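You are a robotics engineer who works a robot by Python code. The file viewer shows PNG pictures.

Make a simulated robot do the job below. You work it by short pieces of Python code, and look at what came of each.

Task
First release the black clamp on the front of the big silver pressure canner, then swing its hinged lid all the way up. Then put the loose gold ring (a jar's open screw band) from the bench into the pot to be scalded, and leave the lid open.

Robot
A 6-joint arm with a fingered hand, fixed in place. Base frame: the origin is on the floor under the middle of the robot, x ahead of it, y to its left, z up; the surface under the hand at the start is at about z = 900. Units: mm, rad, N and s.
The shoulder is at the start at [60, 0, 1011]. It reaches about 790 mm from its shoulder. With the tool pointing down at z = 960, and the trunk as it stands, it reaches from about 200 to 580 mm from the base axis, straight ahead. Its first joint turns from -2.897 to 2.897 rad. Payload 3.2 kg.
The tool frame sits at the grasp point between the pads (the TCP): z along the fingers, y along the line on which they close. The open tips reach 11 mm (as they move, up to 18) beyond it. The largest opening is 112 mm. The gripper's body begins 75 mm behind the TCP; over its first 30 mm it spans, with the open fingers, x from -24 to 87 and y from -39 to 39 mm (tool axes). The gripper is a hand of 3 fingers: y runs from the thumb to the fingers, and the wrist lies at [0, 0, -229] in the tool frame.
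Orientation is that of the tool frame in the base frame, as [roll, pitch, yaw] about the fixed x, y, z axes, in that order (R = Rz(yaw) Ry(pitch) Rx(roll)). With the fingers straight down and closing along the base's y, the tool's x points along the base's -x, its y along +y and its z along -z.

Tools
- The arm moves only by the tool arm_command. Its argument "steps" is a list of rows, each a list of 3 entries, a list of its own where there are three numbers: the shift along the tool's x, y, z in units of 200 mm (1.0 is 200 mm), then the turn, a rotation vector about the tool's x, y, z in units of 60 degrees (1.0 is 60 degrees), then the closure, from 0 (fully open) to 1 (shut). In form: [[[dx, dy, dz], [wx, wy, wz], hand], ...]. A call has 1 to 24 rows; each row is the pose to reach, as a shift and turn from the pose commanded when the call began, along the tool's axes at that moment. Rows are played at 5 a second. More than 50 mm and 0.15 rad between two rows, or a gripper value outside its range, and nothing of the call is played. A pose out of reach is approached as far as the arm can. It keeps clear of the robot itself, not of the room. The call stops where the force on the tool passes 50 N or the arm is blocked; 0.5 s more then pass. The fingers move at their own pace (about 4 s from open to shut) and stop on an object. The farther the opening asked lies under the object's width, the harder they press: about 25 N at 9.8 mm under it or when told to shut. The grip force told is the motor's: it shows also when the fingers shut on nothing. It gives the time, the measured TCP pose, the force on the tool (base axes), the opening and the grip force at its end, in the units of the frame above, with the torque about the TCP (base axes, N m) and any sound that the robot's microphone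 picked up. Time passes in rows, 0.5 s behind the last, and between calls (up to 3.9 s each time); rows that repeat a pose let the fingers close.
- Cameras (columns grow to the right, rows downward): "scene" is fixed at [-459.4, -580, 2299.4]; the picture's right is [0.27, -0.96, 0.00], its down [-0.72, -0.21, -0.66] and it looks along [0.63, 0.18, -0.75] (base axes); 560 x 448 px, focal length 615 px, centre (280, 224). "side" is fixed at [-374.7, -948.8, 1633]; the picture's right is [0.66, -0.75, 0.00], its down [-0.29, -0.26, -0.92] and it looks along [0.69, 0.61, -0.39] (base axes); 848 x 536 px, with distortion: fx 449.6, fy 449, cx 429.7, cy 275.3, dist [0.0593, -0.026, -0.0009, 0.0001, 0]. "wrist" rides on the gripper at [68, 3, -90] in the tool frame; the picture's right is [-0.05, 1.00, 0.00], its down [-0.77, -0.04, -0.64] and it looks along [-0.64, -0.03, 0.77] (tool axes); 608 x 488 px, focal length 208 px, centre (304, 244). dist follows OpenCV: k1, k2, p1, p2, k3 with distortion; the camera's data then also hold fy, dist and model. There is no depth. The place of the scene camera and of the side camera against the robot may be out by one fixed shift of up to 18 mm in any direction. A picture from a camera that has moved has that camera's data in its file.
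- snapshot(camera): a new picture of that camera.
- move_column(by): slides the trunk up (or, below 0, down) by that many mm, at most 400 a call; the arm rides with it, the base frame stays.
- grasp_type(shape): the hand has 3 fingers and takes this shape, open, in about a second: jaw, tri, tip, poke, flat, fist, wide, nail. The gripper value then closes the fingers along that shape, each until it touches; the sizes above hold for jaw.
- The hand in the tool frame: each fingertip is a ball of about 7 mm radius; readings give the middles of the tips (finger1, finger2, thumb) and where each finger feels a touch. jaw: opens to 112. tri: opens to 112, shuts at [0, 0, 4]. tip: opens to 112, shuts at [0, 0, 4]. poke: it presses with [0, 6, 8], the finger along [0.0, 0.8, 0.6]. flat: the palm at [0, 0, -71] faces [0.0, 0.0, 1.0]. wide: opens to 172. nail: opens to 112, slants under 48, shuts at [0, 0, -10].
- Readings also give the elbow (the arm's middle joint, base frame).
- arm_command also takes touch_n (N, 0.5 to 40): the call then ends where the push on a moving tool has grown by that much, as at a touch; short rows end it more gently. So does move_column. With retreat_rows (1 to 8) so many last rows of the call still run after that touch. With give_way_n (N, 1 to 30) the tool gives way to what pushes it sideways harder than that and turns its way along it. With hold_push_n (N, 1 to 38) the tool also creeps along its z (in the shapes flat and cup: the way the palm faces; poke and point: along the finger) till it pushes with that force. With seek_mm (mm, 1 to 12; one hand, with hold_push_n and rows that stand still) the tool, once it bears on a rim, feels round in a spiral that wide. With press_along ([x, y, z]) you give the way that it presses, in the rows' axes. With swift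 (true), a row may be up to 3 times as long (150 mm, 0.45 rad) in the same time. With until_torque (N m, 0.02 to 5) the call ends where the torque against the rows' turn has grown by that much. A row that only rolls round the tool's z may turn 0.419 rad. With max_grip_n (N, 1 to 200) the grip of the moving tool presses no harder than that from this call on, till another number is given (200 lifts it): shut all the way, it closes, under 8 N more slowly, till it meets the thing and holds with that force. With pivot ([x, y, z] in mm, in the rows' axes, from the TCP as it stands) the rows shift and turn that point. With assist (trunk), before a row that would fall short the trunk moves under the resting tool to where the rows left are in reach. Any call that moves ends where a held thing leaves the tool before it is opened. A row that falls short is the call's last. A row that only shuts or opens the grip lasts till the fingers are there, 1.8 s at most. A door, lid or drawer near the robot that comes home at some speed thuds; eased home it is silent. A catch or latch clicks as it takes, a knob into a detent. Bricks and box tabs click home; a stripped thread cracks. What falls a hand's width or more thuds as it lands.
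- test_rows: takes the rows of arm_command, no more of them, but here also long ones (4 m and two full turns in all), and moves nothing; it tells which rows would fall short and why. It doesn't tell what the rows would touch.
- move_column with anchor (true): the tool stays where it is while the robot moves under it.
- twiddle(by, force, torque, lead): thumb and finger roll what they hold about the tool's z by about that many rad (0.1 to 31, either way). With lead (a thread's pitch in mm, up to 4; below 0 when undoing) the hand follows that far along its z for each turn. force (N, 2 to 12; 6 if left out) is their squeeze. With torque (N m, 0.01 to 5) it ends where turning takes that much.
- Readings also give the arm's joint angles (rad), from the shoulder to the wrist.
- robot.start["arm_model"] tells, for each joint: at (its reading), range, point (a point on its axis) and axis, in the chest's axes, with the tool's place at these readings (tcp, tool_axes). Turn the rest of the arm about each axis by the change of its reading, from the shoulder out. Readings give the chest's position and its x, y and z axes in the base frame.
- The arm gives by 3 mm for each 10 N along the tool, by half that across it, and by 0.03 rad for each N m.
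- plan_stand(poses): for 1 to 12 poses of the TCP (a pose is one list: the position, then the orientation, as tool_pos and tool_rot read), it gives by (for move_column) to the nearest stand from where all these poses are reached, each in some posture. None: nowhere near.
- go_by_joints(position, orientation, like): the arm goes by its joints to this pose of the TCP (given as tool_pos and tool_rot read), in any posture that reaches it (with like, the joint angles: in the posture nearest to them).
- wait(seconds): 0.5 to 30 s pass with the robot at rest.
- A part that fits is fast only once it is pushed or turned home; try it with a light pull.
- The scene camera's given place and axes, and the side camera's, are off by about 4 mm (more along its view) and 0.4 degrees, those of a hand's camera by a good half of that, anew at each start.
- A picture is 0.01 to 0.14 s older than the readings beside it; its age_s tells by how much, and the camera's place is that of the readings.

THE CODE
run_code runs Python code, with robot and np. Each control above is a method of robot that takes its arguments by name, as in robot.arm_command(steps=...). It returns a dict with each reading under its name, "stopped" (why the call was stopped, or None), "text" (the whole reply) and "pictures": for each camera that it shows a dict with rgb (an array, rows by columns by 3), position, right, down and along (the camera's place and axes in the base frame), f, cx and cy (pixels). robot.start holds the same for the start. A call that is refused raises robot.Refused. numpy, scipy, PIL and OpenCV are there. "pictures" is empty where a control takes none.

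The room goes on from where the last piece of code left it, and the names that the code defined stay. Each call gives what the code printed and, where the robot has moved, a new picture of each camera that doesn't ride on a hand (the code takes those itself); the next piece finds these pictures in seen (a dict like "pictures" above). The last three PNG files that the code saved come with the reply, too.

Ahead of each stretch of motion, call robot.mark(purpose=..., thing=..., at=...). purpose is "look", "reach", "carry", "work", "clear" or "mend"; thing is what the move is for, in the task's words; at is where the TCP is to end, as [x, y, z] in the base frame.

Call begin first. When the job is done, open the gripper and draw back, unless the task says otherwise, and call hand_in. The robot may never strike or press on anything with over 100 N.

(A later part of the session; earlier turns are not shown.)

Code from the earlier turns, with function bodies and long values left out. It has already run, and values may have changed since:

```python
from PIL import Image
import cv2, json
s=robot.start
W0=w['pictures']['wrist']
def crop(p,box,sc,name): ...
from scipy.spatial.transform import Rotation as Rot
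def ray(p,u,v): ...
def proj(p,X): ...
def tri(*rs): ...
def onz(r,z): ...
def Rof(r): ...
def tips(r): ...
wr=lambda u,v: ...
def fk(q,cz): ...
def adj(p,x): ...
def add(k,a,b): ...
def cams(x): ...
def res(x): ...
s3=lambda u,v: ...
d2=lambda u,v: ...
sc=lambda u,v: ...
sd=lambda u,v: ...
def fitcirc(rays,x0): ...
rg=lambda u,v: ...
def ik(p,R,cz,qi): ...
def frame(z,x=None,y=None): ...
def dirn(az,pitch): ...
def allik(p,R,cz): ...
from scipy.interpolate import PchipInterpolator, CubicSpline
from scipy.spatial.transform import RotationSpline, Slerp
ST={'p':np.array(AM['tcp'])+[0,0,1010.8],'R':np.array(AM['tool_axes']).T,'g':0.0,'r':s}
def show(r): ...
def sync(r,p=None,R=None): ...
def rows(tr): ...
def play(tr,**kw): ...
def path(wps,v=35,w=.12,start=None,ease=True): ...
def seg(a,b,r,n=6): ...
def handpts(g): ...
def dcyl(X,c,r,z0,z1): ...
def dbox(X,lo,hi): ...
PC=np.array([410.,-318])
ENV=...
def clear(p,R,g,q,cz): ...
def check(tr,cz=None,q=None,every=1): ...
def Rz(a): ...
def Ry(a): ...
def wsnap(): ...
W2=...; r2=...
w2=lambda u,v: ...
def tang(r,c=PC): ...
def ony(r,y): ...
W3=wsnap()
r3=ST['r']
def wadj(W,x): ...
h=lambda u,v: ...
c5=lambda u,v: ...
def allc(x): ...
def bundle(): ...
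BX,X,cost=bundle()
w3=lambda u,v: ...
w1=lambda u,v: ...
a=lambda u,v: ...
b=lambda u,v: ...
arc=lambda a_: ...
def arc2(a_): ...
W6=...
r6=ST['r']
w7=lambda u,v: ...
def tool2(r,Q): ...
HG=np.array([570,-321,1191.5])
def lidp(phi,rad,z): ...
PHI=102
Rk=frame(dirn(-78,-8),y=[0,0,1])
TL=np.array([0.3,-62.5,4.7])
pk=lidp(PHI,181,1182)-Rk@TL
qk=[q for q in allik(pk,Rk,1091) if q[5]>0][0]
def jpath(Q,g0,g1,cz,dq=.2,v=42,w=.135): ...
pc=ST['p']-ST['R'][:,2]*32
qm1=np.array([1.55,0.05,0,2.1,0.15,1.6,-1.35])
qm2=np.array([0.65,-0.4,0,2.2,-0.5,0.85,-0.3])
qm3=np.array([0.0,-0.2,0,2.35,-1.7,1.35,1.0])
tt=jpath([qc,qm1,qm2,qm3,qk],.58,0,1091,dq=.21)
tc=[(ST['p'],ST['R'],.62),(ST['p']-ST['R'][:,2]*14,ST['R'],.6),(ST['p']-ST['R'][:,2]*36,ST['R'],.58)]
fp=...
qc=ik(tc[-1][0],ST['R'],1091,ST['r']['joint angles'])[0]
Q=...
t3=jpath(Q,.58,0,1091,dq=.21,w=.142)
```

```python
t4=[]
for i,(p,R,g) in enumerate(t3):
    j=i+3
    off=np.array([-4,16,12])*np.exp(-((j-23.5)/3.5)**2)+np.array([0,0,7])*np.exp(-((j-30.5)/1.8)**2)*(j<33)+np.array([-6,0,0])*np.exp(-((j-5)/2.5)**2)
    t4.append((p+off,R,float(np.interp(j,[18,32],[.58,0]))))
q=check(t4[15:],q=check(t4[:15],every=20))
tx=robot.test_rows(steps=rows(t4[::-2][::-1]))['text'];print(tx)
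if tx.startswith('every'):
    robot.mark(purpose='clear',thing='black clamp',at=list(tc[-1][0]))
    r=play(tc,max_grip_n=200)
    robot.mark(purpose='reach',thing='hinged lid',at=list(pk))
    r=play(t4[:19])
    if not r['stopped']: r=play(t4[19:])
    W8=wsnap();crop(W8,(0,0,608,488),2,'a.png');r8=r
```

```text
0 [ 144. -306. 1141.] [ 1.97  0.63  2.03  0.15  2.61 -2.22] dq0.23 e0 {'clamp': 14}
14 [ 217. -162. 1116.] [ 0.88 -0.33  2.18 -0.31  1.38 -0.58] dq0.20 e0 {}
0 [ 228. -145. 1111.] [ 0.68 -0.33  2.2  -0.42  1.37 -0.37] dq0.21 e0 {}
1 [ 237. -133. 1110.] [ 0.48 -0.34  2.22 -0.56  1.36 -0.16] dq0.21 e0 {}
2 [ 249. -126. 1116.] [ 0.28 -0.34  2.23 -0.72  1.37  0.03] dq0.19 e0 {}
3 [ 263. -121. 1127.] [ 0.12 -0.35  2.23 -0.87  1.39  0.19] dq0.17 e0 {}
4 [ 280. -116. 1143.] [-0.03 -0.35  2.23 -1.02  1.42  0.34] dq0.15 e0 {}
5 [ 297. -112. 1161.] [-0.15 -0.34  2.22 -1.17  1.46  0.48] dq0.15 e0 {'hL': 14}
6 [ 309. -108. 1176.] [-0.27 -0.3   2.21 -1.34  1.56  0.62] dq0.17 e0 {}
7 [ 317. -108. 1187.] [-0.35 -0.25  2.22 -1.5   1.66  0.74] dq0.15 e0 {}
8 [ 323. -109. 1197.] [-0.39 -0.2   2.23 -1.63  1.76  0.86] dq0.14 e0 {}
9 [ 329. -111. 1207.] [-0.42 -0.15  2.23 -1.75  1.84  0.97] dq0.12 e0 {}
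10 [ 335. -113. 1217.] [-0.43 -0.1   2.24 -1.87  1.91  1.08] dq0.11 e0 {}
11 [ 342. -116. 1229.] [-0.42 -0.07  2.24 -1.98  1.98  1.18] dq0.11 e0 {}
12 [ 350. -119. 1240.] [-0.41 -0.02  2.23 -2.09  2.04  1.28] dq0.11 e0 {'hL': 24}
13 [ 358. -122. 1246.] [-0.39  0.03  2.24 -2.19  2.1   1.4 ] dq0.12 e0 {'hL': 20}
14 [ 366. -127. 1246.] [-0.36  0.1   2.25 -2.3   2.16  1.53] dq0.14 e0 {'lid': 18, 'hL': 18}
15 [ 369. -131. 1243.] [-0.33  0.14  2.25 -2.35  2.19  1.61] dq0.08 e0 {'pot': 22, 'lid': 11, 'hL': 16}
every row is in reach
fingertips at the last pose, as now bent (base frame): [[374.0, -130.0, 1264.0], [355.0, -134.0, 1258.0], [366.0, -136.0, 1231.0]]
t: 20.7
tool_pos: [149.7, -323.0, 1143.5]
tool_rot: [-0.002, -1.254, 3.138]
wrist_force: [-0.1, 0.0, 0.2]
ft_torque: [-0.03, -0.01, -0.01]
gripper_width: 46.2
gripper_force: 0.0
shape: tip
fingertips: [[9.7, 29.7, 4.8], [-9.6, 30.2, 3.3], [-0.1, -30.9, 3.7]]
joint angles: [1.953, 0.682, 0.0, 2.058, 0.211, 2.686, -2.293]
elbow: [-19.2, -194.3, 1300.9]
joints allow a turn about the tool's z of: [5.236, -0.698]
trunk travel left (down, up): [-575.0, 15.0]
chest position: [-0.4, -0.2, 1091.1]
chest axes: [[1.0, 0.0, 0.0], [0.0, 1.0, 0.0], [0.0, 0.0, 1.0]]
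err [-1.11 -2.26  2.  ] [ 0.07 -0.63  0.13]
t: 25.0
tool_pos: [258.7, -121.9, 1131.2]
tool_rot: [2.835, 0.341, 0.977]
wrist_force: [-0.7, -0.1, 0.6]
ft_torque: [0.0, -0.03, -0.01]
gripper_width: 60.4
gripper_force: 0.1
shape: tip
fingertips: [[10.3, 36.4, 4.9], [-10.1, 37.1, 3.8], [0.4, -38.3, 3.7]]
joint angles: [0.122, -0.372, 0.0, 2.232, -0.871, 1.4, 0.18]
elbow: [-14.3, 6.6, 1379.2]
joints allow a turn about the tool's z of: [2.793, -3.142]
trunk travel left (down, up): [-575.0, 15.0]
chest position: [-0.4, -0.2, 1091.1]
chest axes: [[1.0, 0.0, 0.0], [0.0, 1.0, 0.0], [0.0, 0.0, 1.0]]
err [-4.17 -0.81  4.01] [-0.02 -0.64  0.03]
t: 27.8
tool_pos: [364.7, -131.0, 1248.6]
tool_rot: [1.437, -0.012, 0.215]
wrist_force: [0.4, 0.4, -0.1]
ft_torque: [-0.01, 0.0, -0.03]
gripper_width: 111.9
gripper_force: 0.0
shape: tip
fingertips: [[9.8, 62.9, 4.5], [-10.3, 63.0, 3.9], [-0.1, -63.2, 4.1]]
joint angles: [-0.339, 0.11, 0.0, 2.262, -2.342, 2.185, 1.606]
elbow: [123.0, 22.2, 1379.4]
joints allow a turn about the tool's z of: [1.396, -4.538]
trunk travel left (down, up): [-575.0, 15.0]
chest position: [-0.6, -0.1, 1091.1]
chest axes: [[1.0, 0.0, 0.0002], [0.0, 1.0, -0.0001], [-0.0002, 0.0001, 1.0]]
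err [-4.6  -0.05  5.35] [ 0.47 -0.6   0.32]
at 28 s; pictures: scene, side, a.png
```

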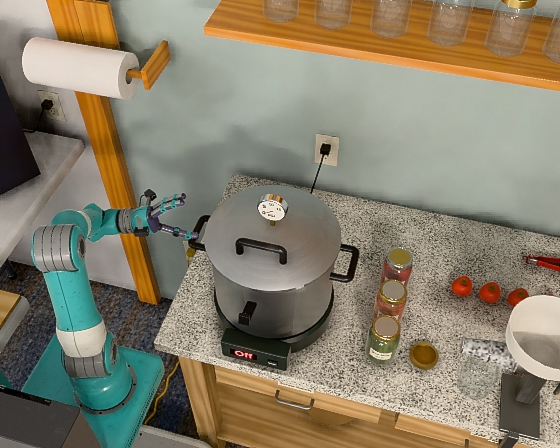

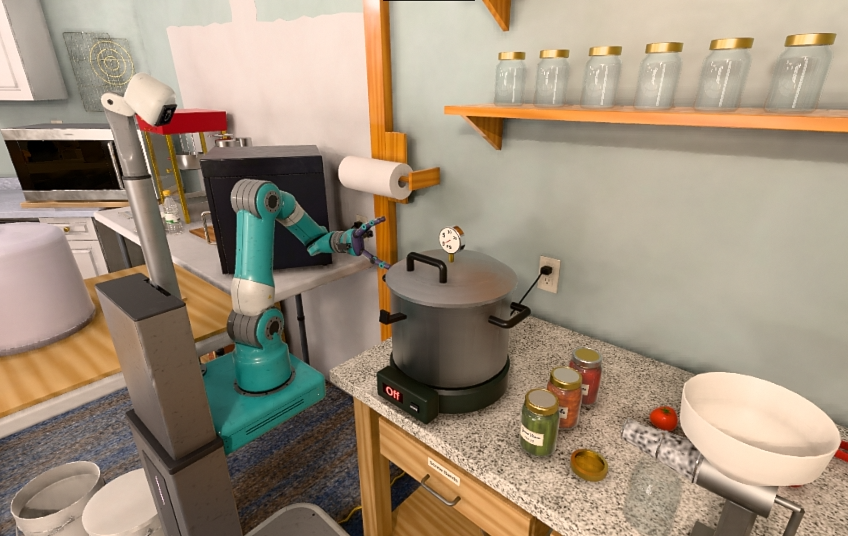

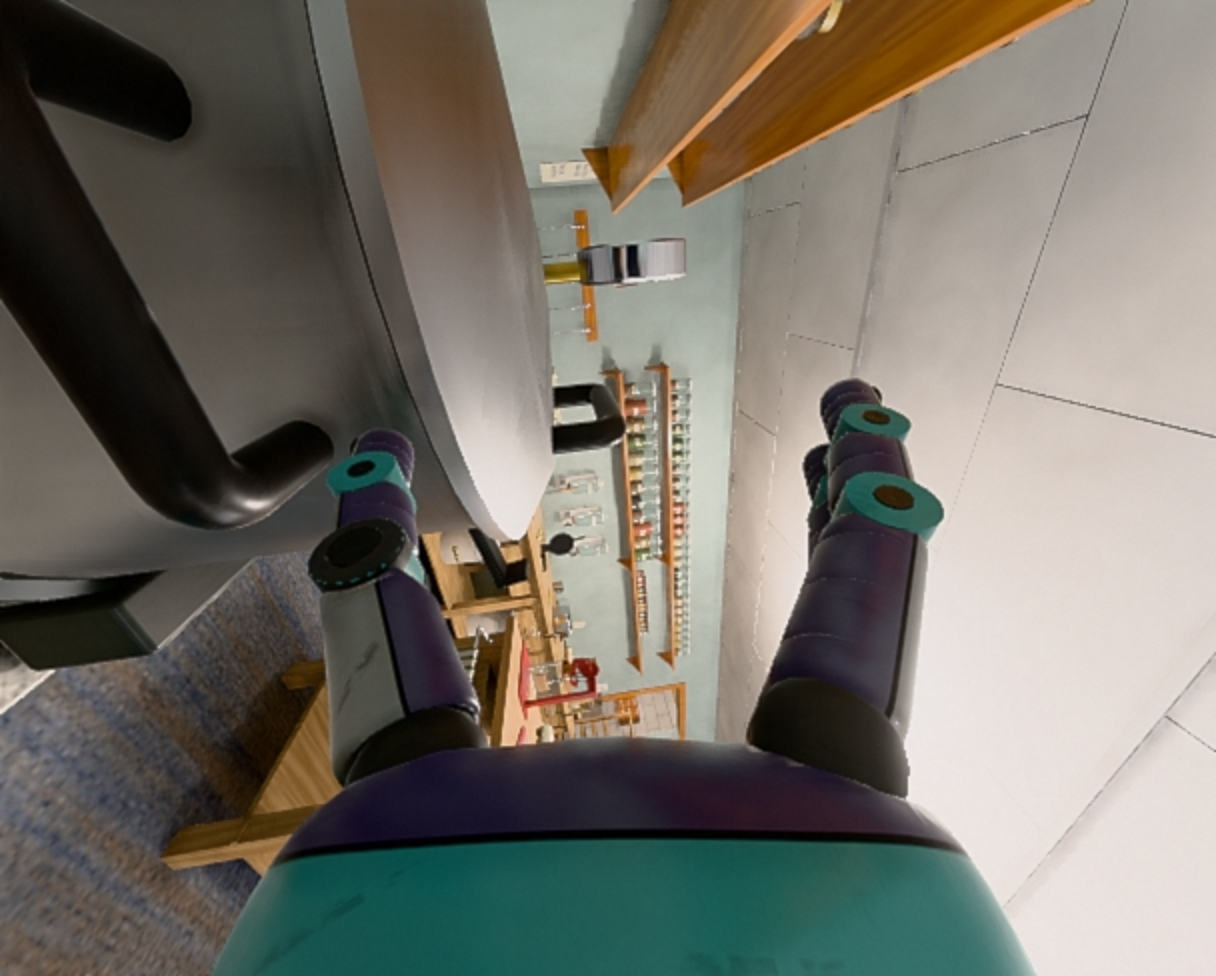

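```python
ST['p']=ST['p']+np.array([-4.1,-.3,5.1]);ST['R']=Rot.from_rotvec(np.radians([.2,-.61,.17])).as_matrix()@ST['R']
A8=wadj(W8,BX[15:21]);print(A8['position'],fk(np.array(r8['joint angles']),r8['chest position'][2])[0],ST['p'])
tb=tips(r8)[2];print('thumb',tb,np.linalg.norm(tb[:2]-PC))
def overlay(W,curves,box,sc_,name):
    I=np.array(Image.fromarray(W['rgb']).crop(box).resize(((box[2]-box[0])*sc_,(box[3]-box[1])*sc_),Image.BICUBIC))
    for Qs in curves:
        Qs=np.array(Qs);Qs=Qs[(Qs-W['position'])@W['along']>5]
        for u,v in (proj(W,Qs)+.5-box[:2])*sc_:
            if abs(u)<1e4 and abs(v)<1e4: cv2.circle(I,(int(u),int(v)),2,(255,0,0),-1)
    Image.fromarray(I).save(name)
overlay(A8,[[lidp(a_,160,z) for a_ in range(60,150,3)] for z in(1191.5,1199.5)],(120,0,330,310),4,'a.png')
```

```text
[ 408.56  -27.88 1239.52] [ 364.91 -130.98 1247.9 ] [ 365.2  -131.25 1248.35]
thumb [ 368.   -143.07 1186.52] 182.82195352577855
at 28 s; pictures: a.png
```

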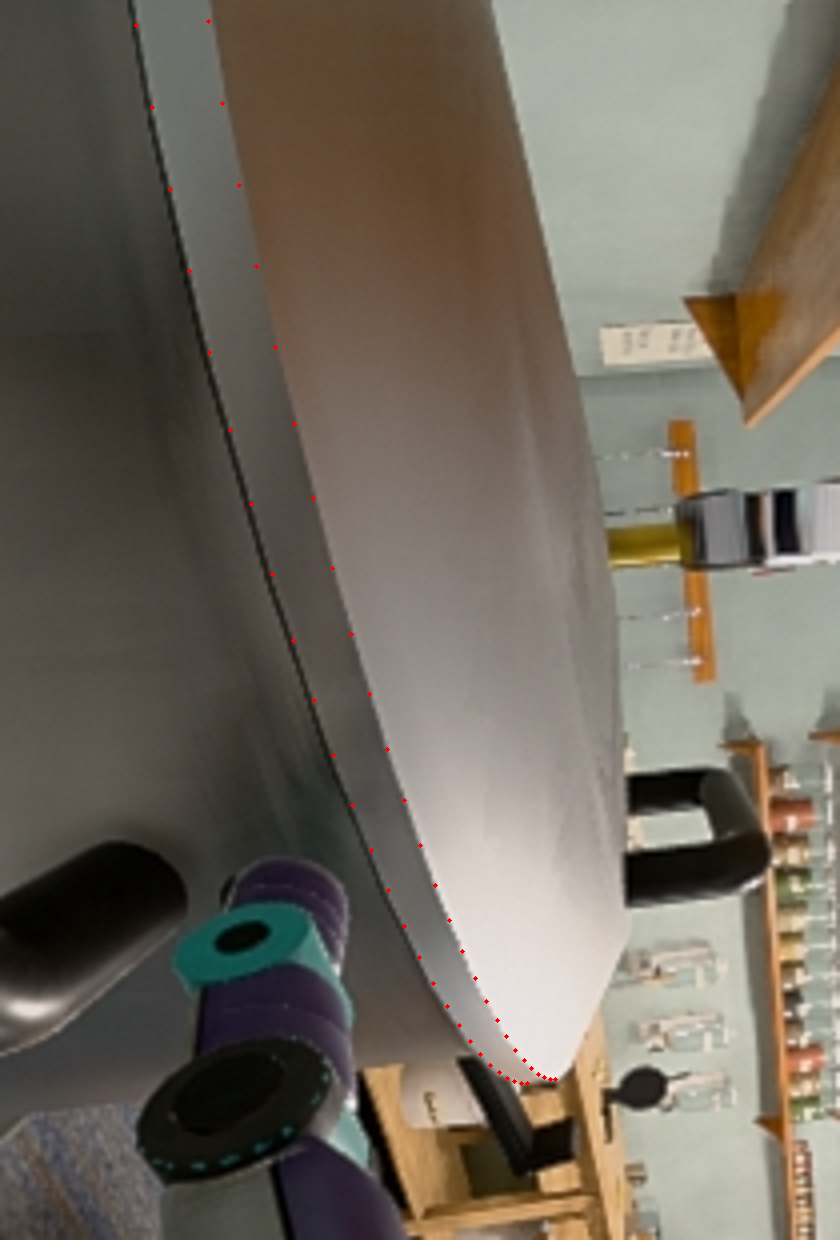

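```python
TL=np.array([0.1,-62.9,4.5])
hk=lambda rad,z:(lidp(PHI,rad,z)-Rk@TL,Rk,0.0)
robot.mark(purpose='reach',thing='hinged lid',at=list(hk(159,1183)[0]))
r=play([hk(x,1182.5) for x in(173,166,163.5,162,160.5,159,157.5)],touch_n=2)
tb=tips(r)[2];print('thumb',tb,np.linalg.norm(tb[:2]-PC))
W9=wsnap();crop(W9,(130,150,300,310),6,'a.png')
```

```text
t: 29.9
tool_pos: [373.9, -153.6, 1244.7]
tool_rot: [1.427, -0.001, 0.215]
wrist_force: [-0.4, -0.1, 0.5]
ft_torque: [0.01, 0.0, -0.01]
gripper_width: 111.9
gripper_force: 0.0
shape: tip
fingertips: [[9.8, 62.9, 4.5], [-10.3, 63.0, 3.9], [-0.1, -63.2, 4.1]]
joint angles: [-0.25, 0.129, 0.0, 2.265, -2.36, 2.1, 1.672]
elbow: [130.9, 14.4, 1380.2]
joints allow a turn about the tool's z of: [1.222, -4.538]
trunk travel left (down, up): [-575.0, 15.0]
chest position: [-0.4, -0.1, 1091.1]
chest axes: [[1.0, 0.0, 0.0], [0.0, 1.0, -0.0001], [0.0, 0.0001, 1.0]]
err [-0.51  0.44  0.54] [-0.22 -0.11  0.32]
thumb [ 376.66 -166.42 1182.74] 158.13389005376442
at 30 s; pictures: scene, side, a.png
```

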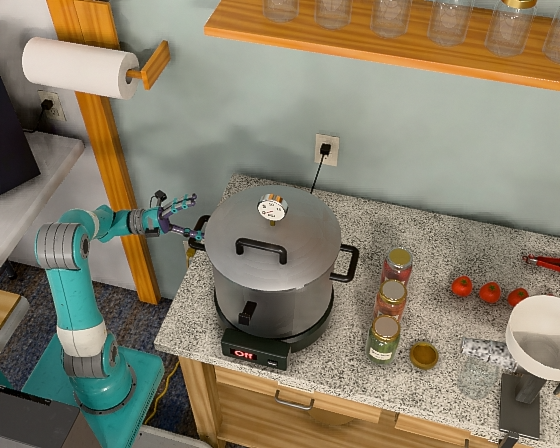

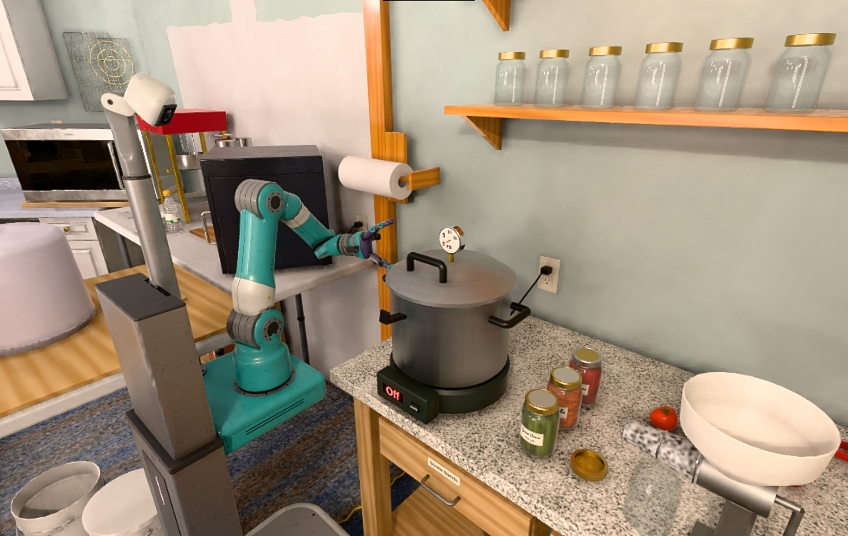

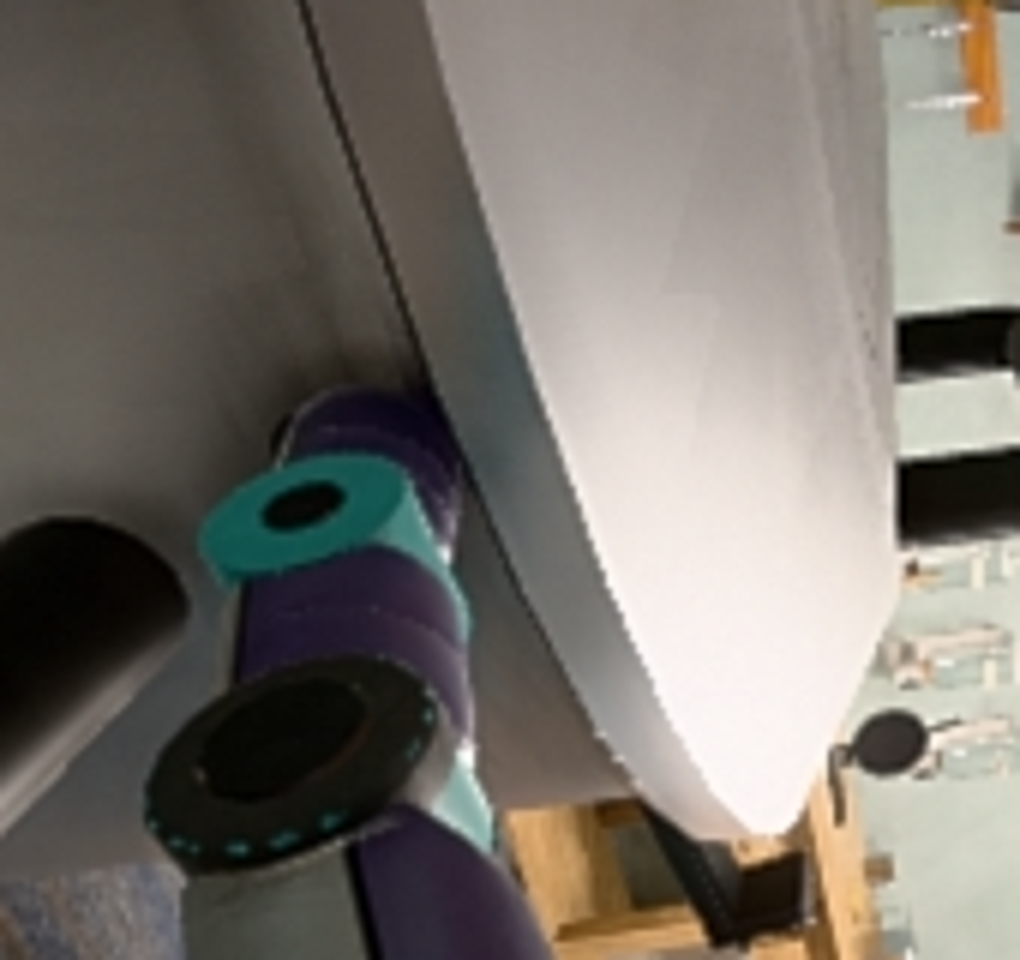

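```python
robot.mark(purpose='work',thing='hinged lid',at=[615,-180,1375])
r=play([hk(*x) for x in((159.5,1184),(161,1187),(161.3,1191),(161,1195),(159,1199),(156,1204),(153,1210))],touch_n=18)
tb=tips(r)[2];print('thumb',tb,np.linalg.norm(tb[:2]-PC))
W9=wsnap();crop(W9,(80,0,380,330),3,'a.png')
crop(robot.snapshot(camera='side')['pictures']['side'],(340,200,540,340),6,'b.png')
```

```text
t: 31.9
tool_pos: [373.2, -153.4, 1270.1]
tool_rot: [1.448, -0.001, 0.215]
wrist_force: [-1.3, 9.2, -6.8]
ft_torque: [0.76, 0.1, 0.02]
gripper_width: 111.9
gripper_force: 0.1
shape: tip
fingertips: [[9.8, 62.9, 4.5], [-10.3, 63.0, 3.9], [0.4, -71.9, -1.0]]
touch: [-, -, [-1.4, -74.6, 4.6]]
joint angles: [-0.248, 0.061, 0.0, 2.208, -2.335, 2.063, 1.571]
elbow: [109.8, 11.5, 1383.8]
joints allow a turn about the tool's z of: [1.396, -4.538]
trunk travel left (down, up): [-575.0, 15.0]
chest position: [1.7, 1.1, 1091.6]
chest axes: [[1.0, 0.0007, -0.0002], [-0.0007, 1.0, -0.0014], [0.0002, 0.0014, 1.0]]
err [-2.15  5.04 -1.56] [0.95 0.15 0.32]
thumb [ 375.33 -160.93 1198.62] 163.7782473940829
at 32 s; pictures: scene, side, a.png, b.png
```

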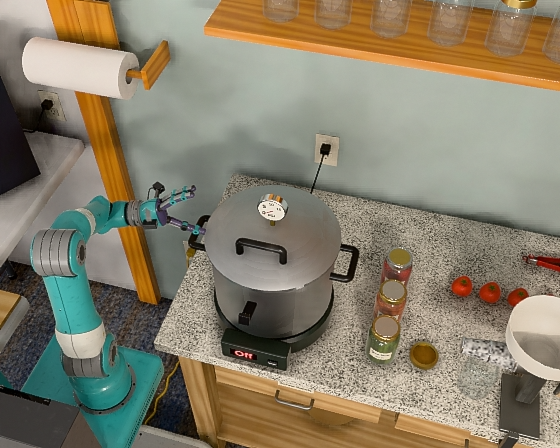

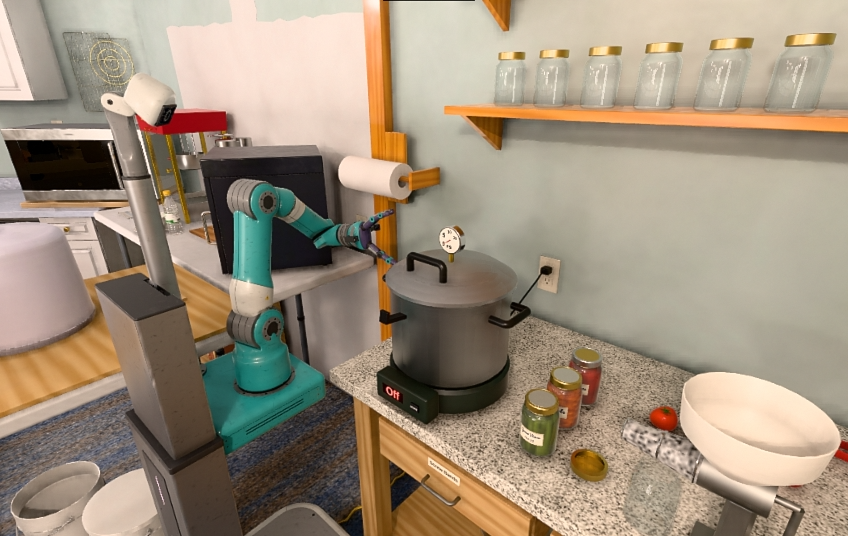

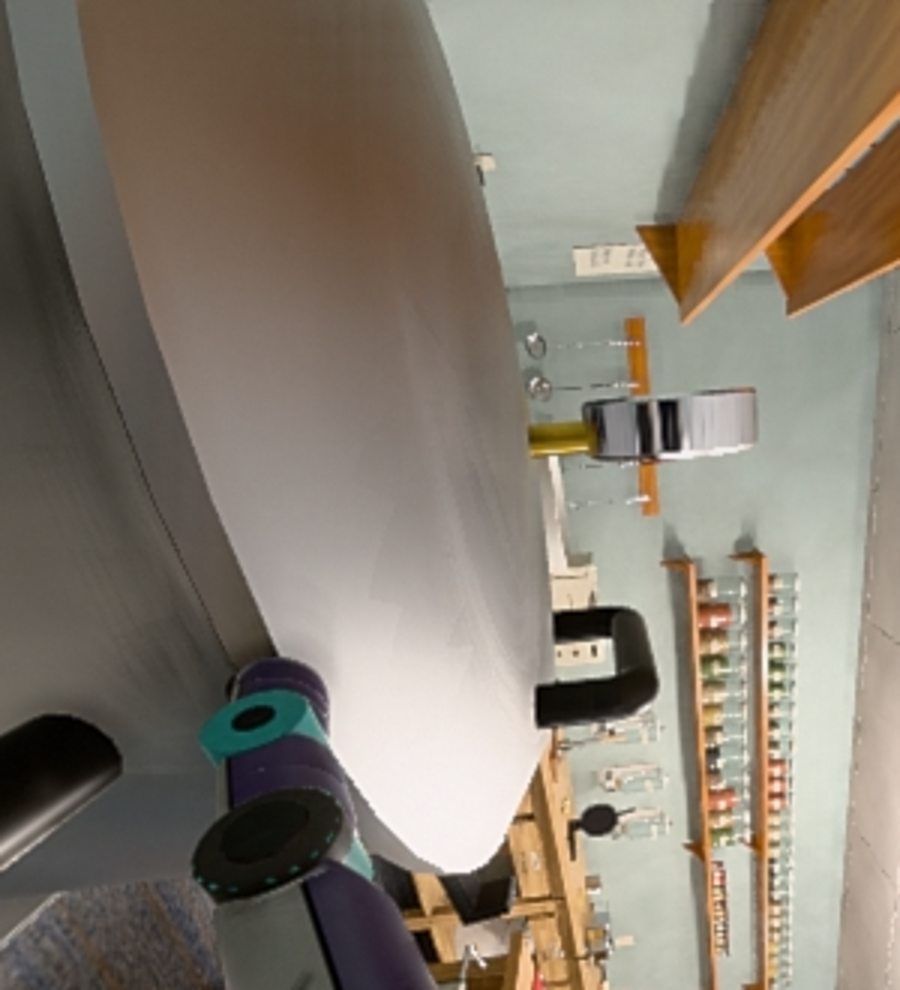

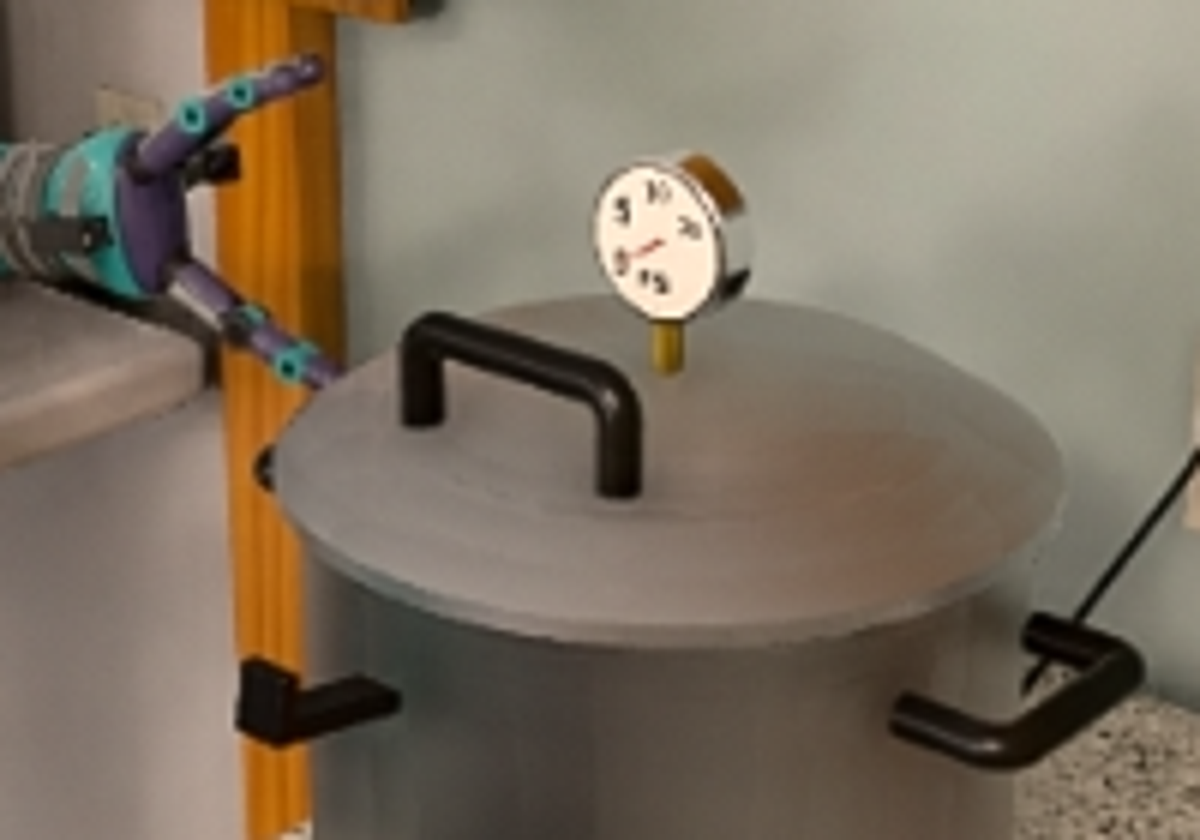

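```python
r9=ST['r']
def toolpt(W,rr,u,v,x):
    o,d=ray(wadj(W,BX[15:21]),u/2-.5,v/2-.5);R=Rof(rr);o=R.T@(o-rr['tool_pos']);d=R.T@d;return (o+d*(x-o[0])/d[0]).round(1)
for W,rr,g,L in[(W0,s,0,[(361,468,8.5),(358,545,10.5),(877,417,18.5),(897,498,19.5)]),(W2,r2,.5,[(438,467,8.5),(345,549,10.5),(805,414,18.5),(887,495,19.5)]),(W3,r3,.6,[(460,464,8.5),(358,545,10.5),(787,414,18.5),(873,491,19.5)]),(W6,r6,.82,[(300+396/2,160+603/2,8.5),(300+186/2,160+750/2,10.5),(300+862/2,160+503/2,18.5),(300+1046/2,160+641/2,19.5)])]:
    print(g,[toolpt(W,rr,*x) for x in L])
A6=wadj(W6,BX[15:21]);w6=lambda u,v:ray(A6,150+u/4-.5,80+v/4-.5)
def onx(r,x):
    o,d=r;return o+d*(x-o[0])/d[0]
for uv in[(600,22),(600,107),(368,170),(432,170),(768,160),(836,160)]: print(uv,onx(w6(*uv),319))
w8=lambda u,v:ray(A8,u/2-.5,v/2-.5)
print(ony(w8(565,440),-273),ony(w8(565,397),-370))
for az in(-50,-40,-30):
    Rh=frame(dirn(az,-8),y=[0,0,1]);tl=np.array([0,-52,4.5]);p=np.array([319,-312,1247])+dirn(az,-10)*16-Rh@tl
    q=np.array(r9['joint angles'])
    for th in(0,20,30,40,50):
        Rl=Ry(-th*.35)@Rh;pl=p+Rh@tl-Rl@tl
        q,e=ik(HG+Ry(th)@(pl-HG),Ry(th)@Rl,1091,q);print(az,th,q,round(e))
```

```text
0 [array([  8.5, -58.3, -13.8]), array([ 10.5, -45.5, -40.5]), array([ 18.5,  55.4, -16.6]), array([ 19.5,  45.5, -42.7])]
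0.5 [array([  8.5, -38.8, -15.7]), array([ 10.5, -46.4, -42. ]), array([ 18.5,  40.9, -15.9]), array([ 19.5,  43.4, -42.9])]
0.6 [array([  8.5, -33.4, -13. ]), array([ 10.5, -44.2, -39.9]), array([ 18.5,  40. , -13.4]), array([ 19.5,  44.6, -40.4])]
0.82 [array([  8.5, -23.5, -13.2]), array([ 10.5, -37.5, -38.4]), array([ 18.5,  29.7, -11.7]), array([ 19.5,  39.1, -37.7])]
(600, 22) [ 319.  -322.4 1273.9]
(600, 107) [ 319.   -321.55 1256.96]
(368, 170) [ 319.   -263.28 1246.12]
(432, 170) [ 319.   -279.19 1245.44]
(768, 160) [ 319.   -362.46 1244.07]
(836, 160) [ 319.   -379.22 1243.35]
[ 318.37 -273.   1233.81] [ 319.83 -370.   1236.57]
-50 0 [ 0.7  -0.33  0.    2.39 -2.86  0.73  2.55] 26
-50 20 [ 0.73 -0.29  0.    2.   -2.4   0.22  2.13] 0
-50 30 [ 0.63 -0.18  0.    1.72 -1.17  0.3   0.77] 0
-50 40 [ 0.54 -0.03  0.    1.39 -0.89  0.57  0.25] 0
-50 50 [ 0.47  0.19  0.    0.96 -0.85  0.89 -0.1 ] 0
-40 0 [ 0.71 -0.37  0.    2.36 -2.86  0.57  2.63] 53
-40 20 [ 0.77 -0.29  0.    1.95 -2.86  0.03  2.7 ] 21
-40 30 [ 0.79 -0.18  0.    1.69 -2.62 -0.25  2.52] 0
-40 40 [ 0.73 -0.03  0.    1.35 -2.86 -0.54  2.86] 9
-40 50 [ 0.66  0.21  0.    0.87 -2.86 -0.93  3.  ] 18
-30 0 [ 0.71 -0.39  0.    2.33 -2.86  0.45  2.68] 81
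-30 20 [ 1.07 -0.23  0.    1.91 -1.34 -0.64  1.51] 0
-30 30 [ 0.94 -0.14  0.    1.62 -1.97 -0.56  2.07] 0
-30 40 [ 0.82  0.01  0.    1.26 -2.48 -0.72  2.63] 0
-30 50 [ 0.7   0.27  0.    0.73 -2.68 -1.09  3.  ] 0
at 32 s; pictures: none, as the robot has not moved
```

```python
def handpts(g):
    h=7+56*(1-g);L=[]
    ft=[np.interp(g,[0,.5,.82,1],v) for v in([55.4,41,29.7,23],[45.5,44,39,36],[58.3,39,23.5,17],[45.5,46.4,37.5,33])]
    for x in(10,-10): L+=seg([x,26,-72],[x,ft[1],-41],10,3)+seg([x,ft[1],-41],[x,ft[0],-14],9,3)+seg([x,ft[0],-14],[x,h,4],7,3)
    L+=seg([0,-26,-72],[0,-ft[3],-40],11,3)+seg([0,-ft[3],-40],[0,-ft[2],-14],9,3)+seg([0,-ft[2],-14],[0,-h,4],7,3)
    for x in(-10,10):
        for z in(-86,-105): L+=seg([x,-25,z],[x,25,z],15,3)
    L+=seg([0,0,-130],[0,0,-180],34,3)+[np.r_[0,0,-229,46],np.r_[72,3,-97,20],np.r_[45,3,-100,12],np.r_[-38,0,-88,10],np.r_[-38,0,-108,10]]
    return np.array(L)
def dcap(X,a,b,r):
    a=np.array(a,float);b=np.array(b,float);t=np.clip((X-a)@(b-a)/((b-a)@(b-a)),0,1);return np.linalg.norm(X-a-t[:,None]*(b-a),axis=1)-r
LID={'th':0.}
def loc(X): return HG+(X-HG)@Ry(LID['th'])
def dlid(X):
    X=loc(X);rr=np.linalg.norm(X[:,:2]-PC,axis=1);z=X[:,2]
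    V=np.array([[0,1191.5],[160,1191.5],[160,1200],[115,1228.5],[0,1235]]);Q=np.c_[rr,z];d=np.min([dcap(Q,a,b,0) for a,b in zip(V,V[1:])],0)
    ins=(z>1191.5)&(rr<160)&(z<np.interp(rr,[0,115,160],[1235,1228.5,1200]));return np.where(ins,-d,d)
ENV['lid']=dlid
ENV['handle']=lambda X:np.min([dcap(loc(X),[319,-278,1265.5],[319,-364,1265.5],8),dcap(loc(X),[319,-271,1225],[319,-271,1258],8),dcap(loc(X),[319,-371,1225],[319,-371,1258],8)],0)
ENV['gauge']=lambda X:dbox(loc(X),[398,-355,1230],[422,-287,1325])
Rb=frame(dirn(-84,13),y=[-np.sin(np.radians(62)),0,np.cos(np.radians(62))])
pb=np.array([319,-297,1265.5])-Rb@np.array([0,1.5,4])
w1_=hk(178,1209);
t5=path([(w1_[0],Rk,.05),([345,-165,1288],Slerp([0,1],Rot.from_matrix([Rk,Rb]))(.6).as_matrix(),.35),(pb+[0,50,6],Rb,.58)],v=22,w=.11)
t6=path([(pb,Rb,.6)],start=t5[-1],v=16)
q=check(t5+t6)
for th in(10,20,30,40): print(th,ik(HG+Ry(th)@(pb-HG),Ry(th)@Rb,1091,q))
print(robot.test_rows(steps=rows(t5+t6))['text'])
```

```text
0 [ 373. -145. 1271.] [-0.28  0.08  2.2  -2.36  2.13  1.54] dq0.06 e0 {'pot': 16, 'lid': 6}
1 [ 369. -134. 1271.] [-0.32  0.08  2.2  -2.35  2.18  1.54] dq0.05 e0 {'lid': 16}
2 [ 365. -136. 1273.] [-0.32  0.07  2.17 -2.33  2.18  1.61] dq0.07 e0 {'lid': 20}
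3 [ 361. -139. 1276.] [-0.31  0.05  2.15 -2.29  2.17  1.68] dq0.07 e0 {'lid': 24}
4 [ 358. -144. 1280.] [-0.3   0.03  2.13 -2.26  2.15  1.76] dq0.07 e0 {}
5 [ 354. -149. 1284.] [-0.28  0.01  2.1  -2.23  2.13  1.83] dq0.08 e0 {}
6 [ 350. -156. 1287.] [-0.26 -0.01  2.08 -2.19  2.09  1.92] dq0.08 e0 {}
7 [ 346. -164. 1288.] [-0.24 -0.04  2.07 -2.14  2.05  2.01] dq0.09 e0 {}
8 [ 341. -174. 1287.] [-0.2  -0.07  2.07 -2.09  1.99  2.11] dq0.10 e0 {}
9 [ 335. -189. 1285.] [-0.14 -0.1   2.08 -2.04  1.9   2.23] dq0.12 e0 {}
10 [ 329. -209. 1280.] [-0.06 -0.13  2.1  -1.98  1.78  2.36] dq0.13 e0 {}
11 [ 323. -231. 1275.] [ 0.04 -0.16  2.12 -1.92  1.64  2.49] dq0.14 e0 {'lid': 23}
12 [ 320. -243. 1272.] [ 0.09 -0.17  2.12 -1.89  1.56  2.56] dq0.08 e0 {'lid': 21}
13 [ 320. -249. 1271.] [ 0.12 -0.17  2.13 -1.88  1.53  2.57] dq0.03 e0 {'lid': 20, 'handle': 22}
14 [ 320. -262. 1269.] [ 0.17 -0.16  2.12 -1.88  1.47  2.6 ] dq0.06 e0 {'lid': 18, 'handle': 15}
15 [ 320. -274. 1268.] [ 0.22 -0.15  2.12 -1.88  1.41  2.62] dq0.06 e0 {'lid': 17, 'handle': 13}
16 [ 320. -287. 1266.] [ 0.27 -0.14  2.12 -1.88  1.35  2.64] dq0.06 e0 {'lid': 15, 'handle': 13}
17 [ 320. -293. 1266.] [ 0.29 -0.14  2.11 -1.88  1.32  2.66] dq0.03 e0 {'lid': 14, 'handle': 13}
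10 (array([ 0.26, -0.08,  0.  ,  1.88, -1.8 ,  1.43,  2.25]), np.float64(3.695762514838995e-13))
20 (array([ 0.24,  0.03,  0.  ,  1.61, -1.79,  1.56,  1.86]), np.float64(2.980365672896261e-13))
30 (array([ 0.21,  0.18,  0.  ,  1.28, -1.82,  1.7 ,  1.47]), np.float64(2.347711482605649e-13))
40 (array([ 0.18,  0.42,  0.  ,  0.82, -1.9 ,  1.87,  1.02]), np.float64(2.414986529325874e-13))
every row is in reach
fingertips at the last pose, as now bent (base frame): [[269.0, -311.0, 1301.0], [260.0, -307.0, 1284.0], [383.0, -277.0, 1235.0]]
at 32 s; pictures: scene, side
```

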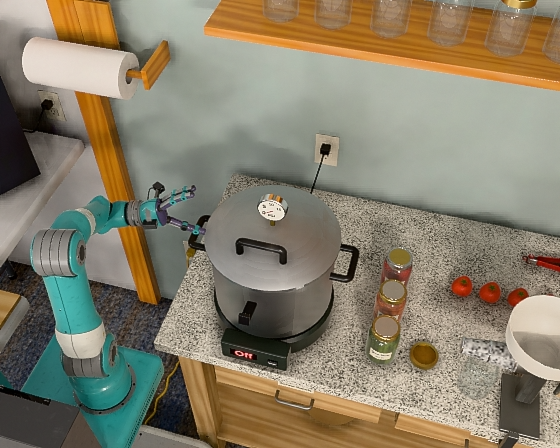

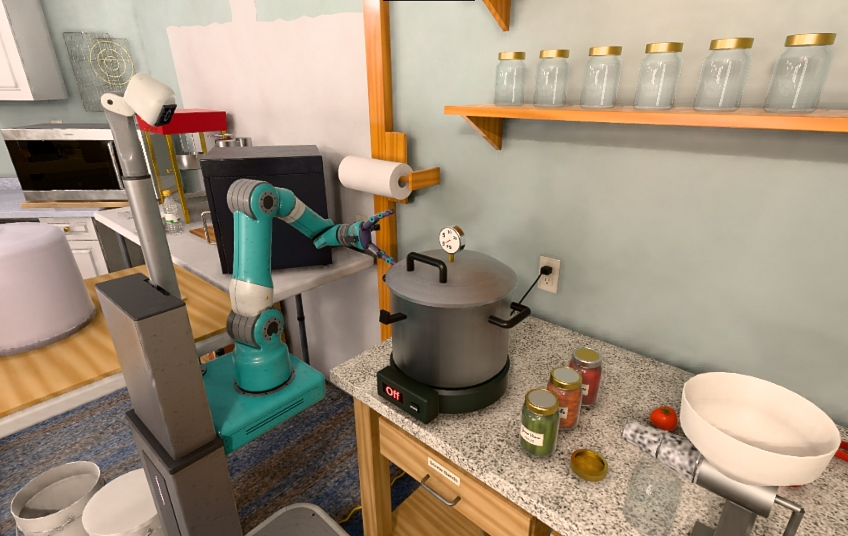

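```python
robot.mark(purpose='mend',thing='hinged lid (its handle)',at=list(pb))
t5=path([(w1_[0],Rk,.05),([345,-165,1288],Slerp([0,1],Rot.from_matrix([Rk,Rb]))(.6).as_matrix(),.38),(pb+[0,50,6],Rb,.58),(pb,Rb,.62)],v=22,w=.11)
r=play(t5+[(pb,Rb,1.0)])
print(tips(r));r10=r
W10=wsnap();crop(W10,(130,100,480,380),3,'a.png')
crop(robot.snapshot(camera='side')['pictures']['side'],(340,200,540,340),6,'b.png')
```

```text
t: 38.9
tool_pos: [317.2, -292.9, 1266.5]
tool_rot: [2.037, -1.061, -0.314]
wrist_force: [-3.5, -0.2, 0.0]
ft_torque: [-0.13, 0.03, -0.15]
gripper_width: 12.6
gripper_force: 24.9
shape: tip
fingertips: [[9.2, 9.4, 4.2], [-9.4, 5.7, 4.7], [-0.7, -15.9, 3.4]]
touch: [[5.9, 6.8, 9.2], [-5.8, 3.6, 3.9], [0.2, -11.0, 1.4]]
joint angles: [0.291, -0.138, 0.0, 2.117, -1.887, 1.328, 2.656]
elbow: [50.6, 4.3, 1386.3]
joints allow a turn about the tool's z of: [0.349, -5.585]
trunk travel left (down, up): [-575.0, 15.0]
chest position: [-0.0, -0.2, 1092.1]
chest axes: [[1.0, -0.0002, 0.0006], [0.0002, 1.0, 0.0001], [-0.0006, -0.0001, 1.0]]
err [-2.71 -0.07  0.75] [-0.34  0.06 -0.26]
[[ 313.6  -300.12 1277.71]
 [ 308.28 -297.11 1259.75]
 [ 331.2  -293.13 1258.21]]
at 39 s; pictures: scene, side, a.png, b.png
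```

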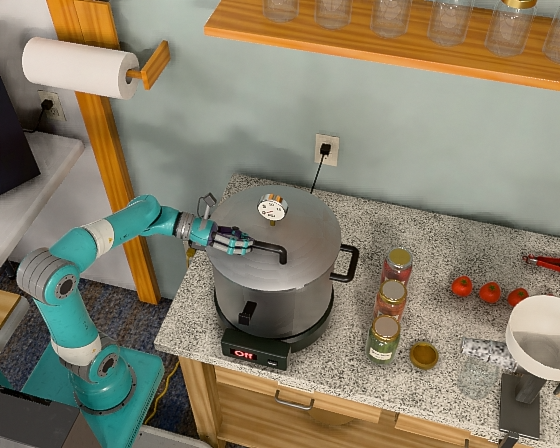

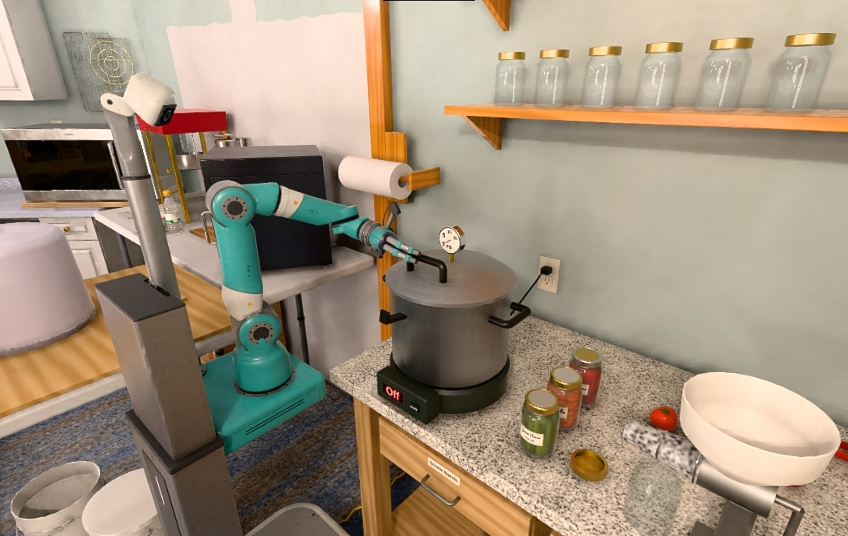

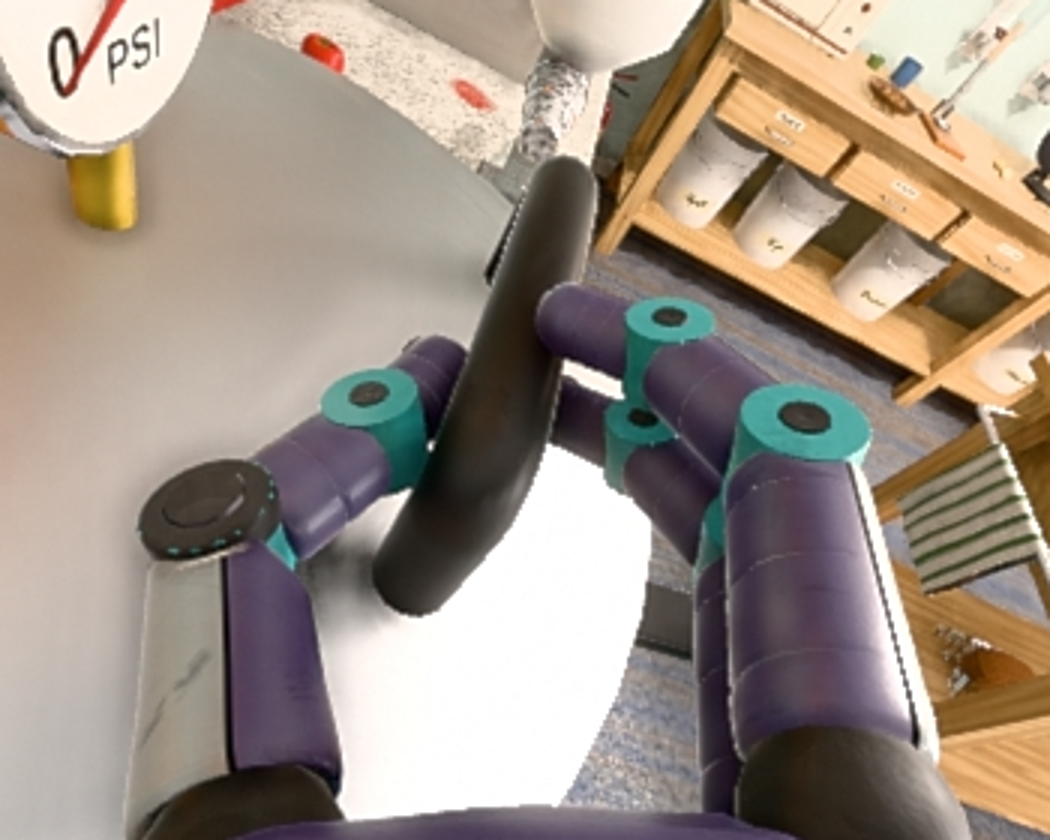

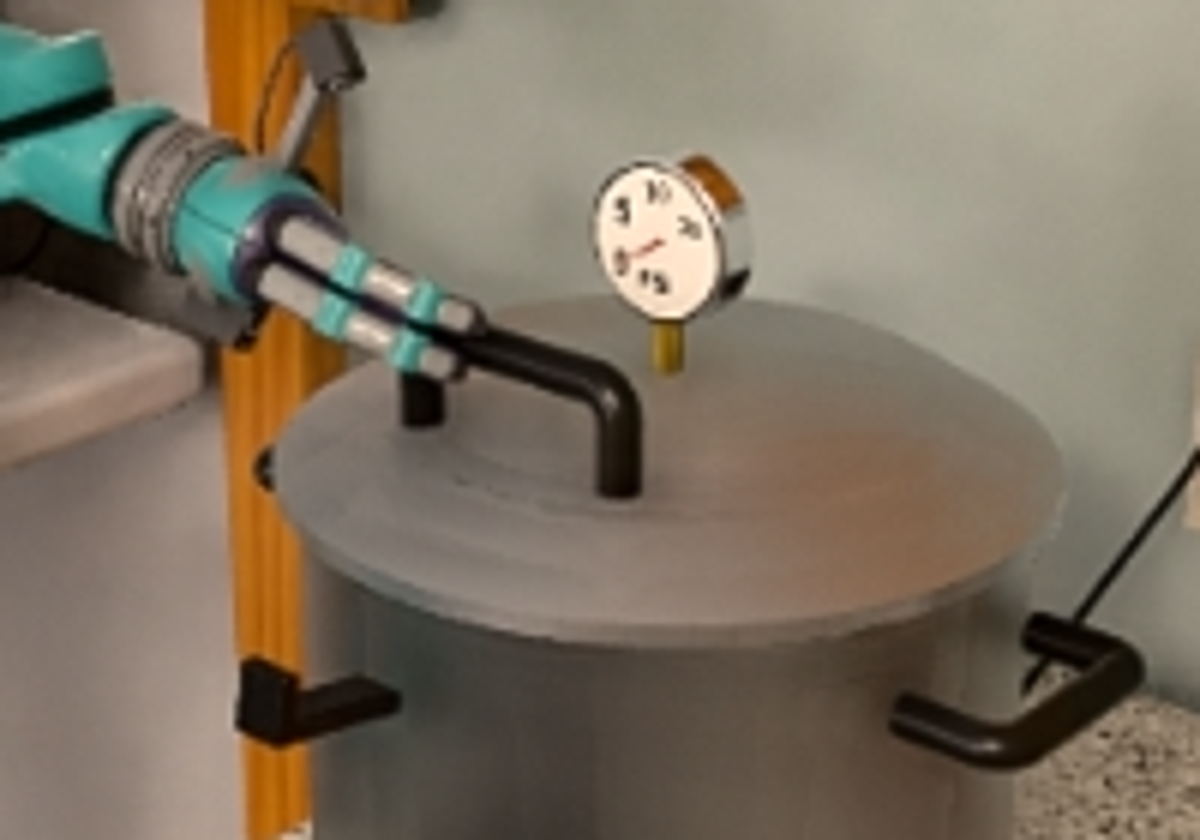

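```python
la=lambda th:(HG+Ry(th)@(pb+[-1.5,0,0]-HG),Ry(th)@Rb,1.0)
robot.mark(purpose='work',thing='hinged lid',at=list(la(36)[0]))
r=play([la(x) for x in(1,2.5,4,6,8)],touch_n=22)
print(tips(r));r11=r
W11=wsnap();crop(W11,(130,100,480,380),3,'a.png')
crop(robot.snapshot(camera='side')['pictures']['side'],(340,200,540,340),6,'b.png')
```

```text
t: 40.9
tool_pos: [328.3, -293.3, 1297.5]
tool_rot: [1.98, -0.922, -0.273]
wrist_force: [-8.3, -0.1, -12.9]
ft_torque: [-0.09, -0.03, -0.16]
gripper_width: 12.7
gripper_force: 25.3
shape: tip
fingertips: [[9.2, 9.4, 4.2], [-9.4, 5.7, 4.7], [-0.3, -16.4, 2.4]]
touch: [[6.0, 7.5, 9.0], [-5.4, 4.1, 5.7], [-0.8, -12.1, 2.4]]
joint angles: [0.269, -0.098, 0.0, 1.943, -1.817, 1.412, 2.334]
elbow: [63.4, -1.3, 1391.0]
joints allow a turn about the tool's z of: [0.698, -5.236]
trunk travel left (down, up): [-575.0, 15.0]
chest position: [-1.0, -0.5, 1091.2]
chest axes: [[1.0, -0.0002, 0.0011], [0.0002, 1.0, 0.0006], [-0.0011, -0.0006, 1.0]]
err [-2.89 -0.47 -2.54] [ 0.19  0.2  -0.64]
[[ 326.27 -300.62 1309.03]
 [ 318.48 -297.38 1292.04]
 [ 341.57 -292.53 1287.59]]
at 41 s; pictures: scene, side, a.png, b.png
```

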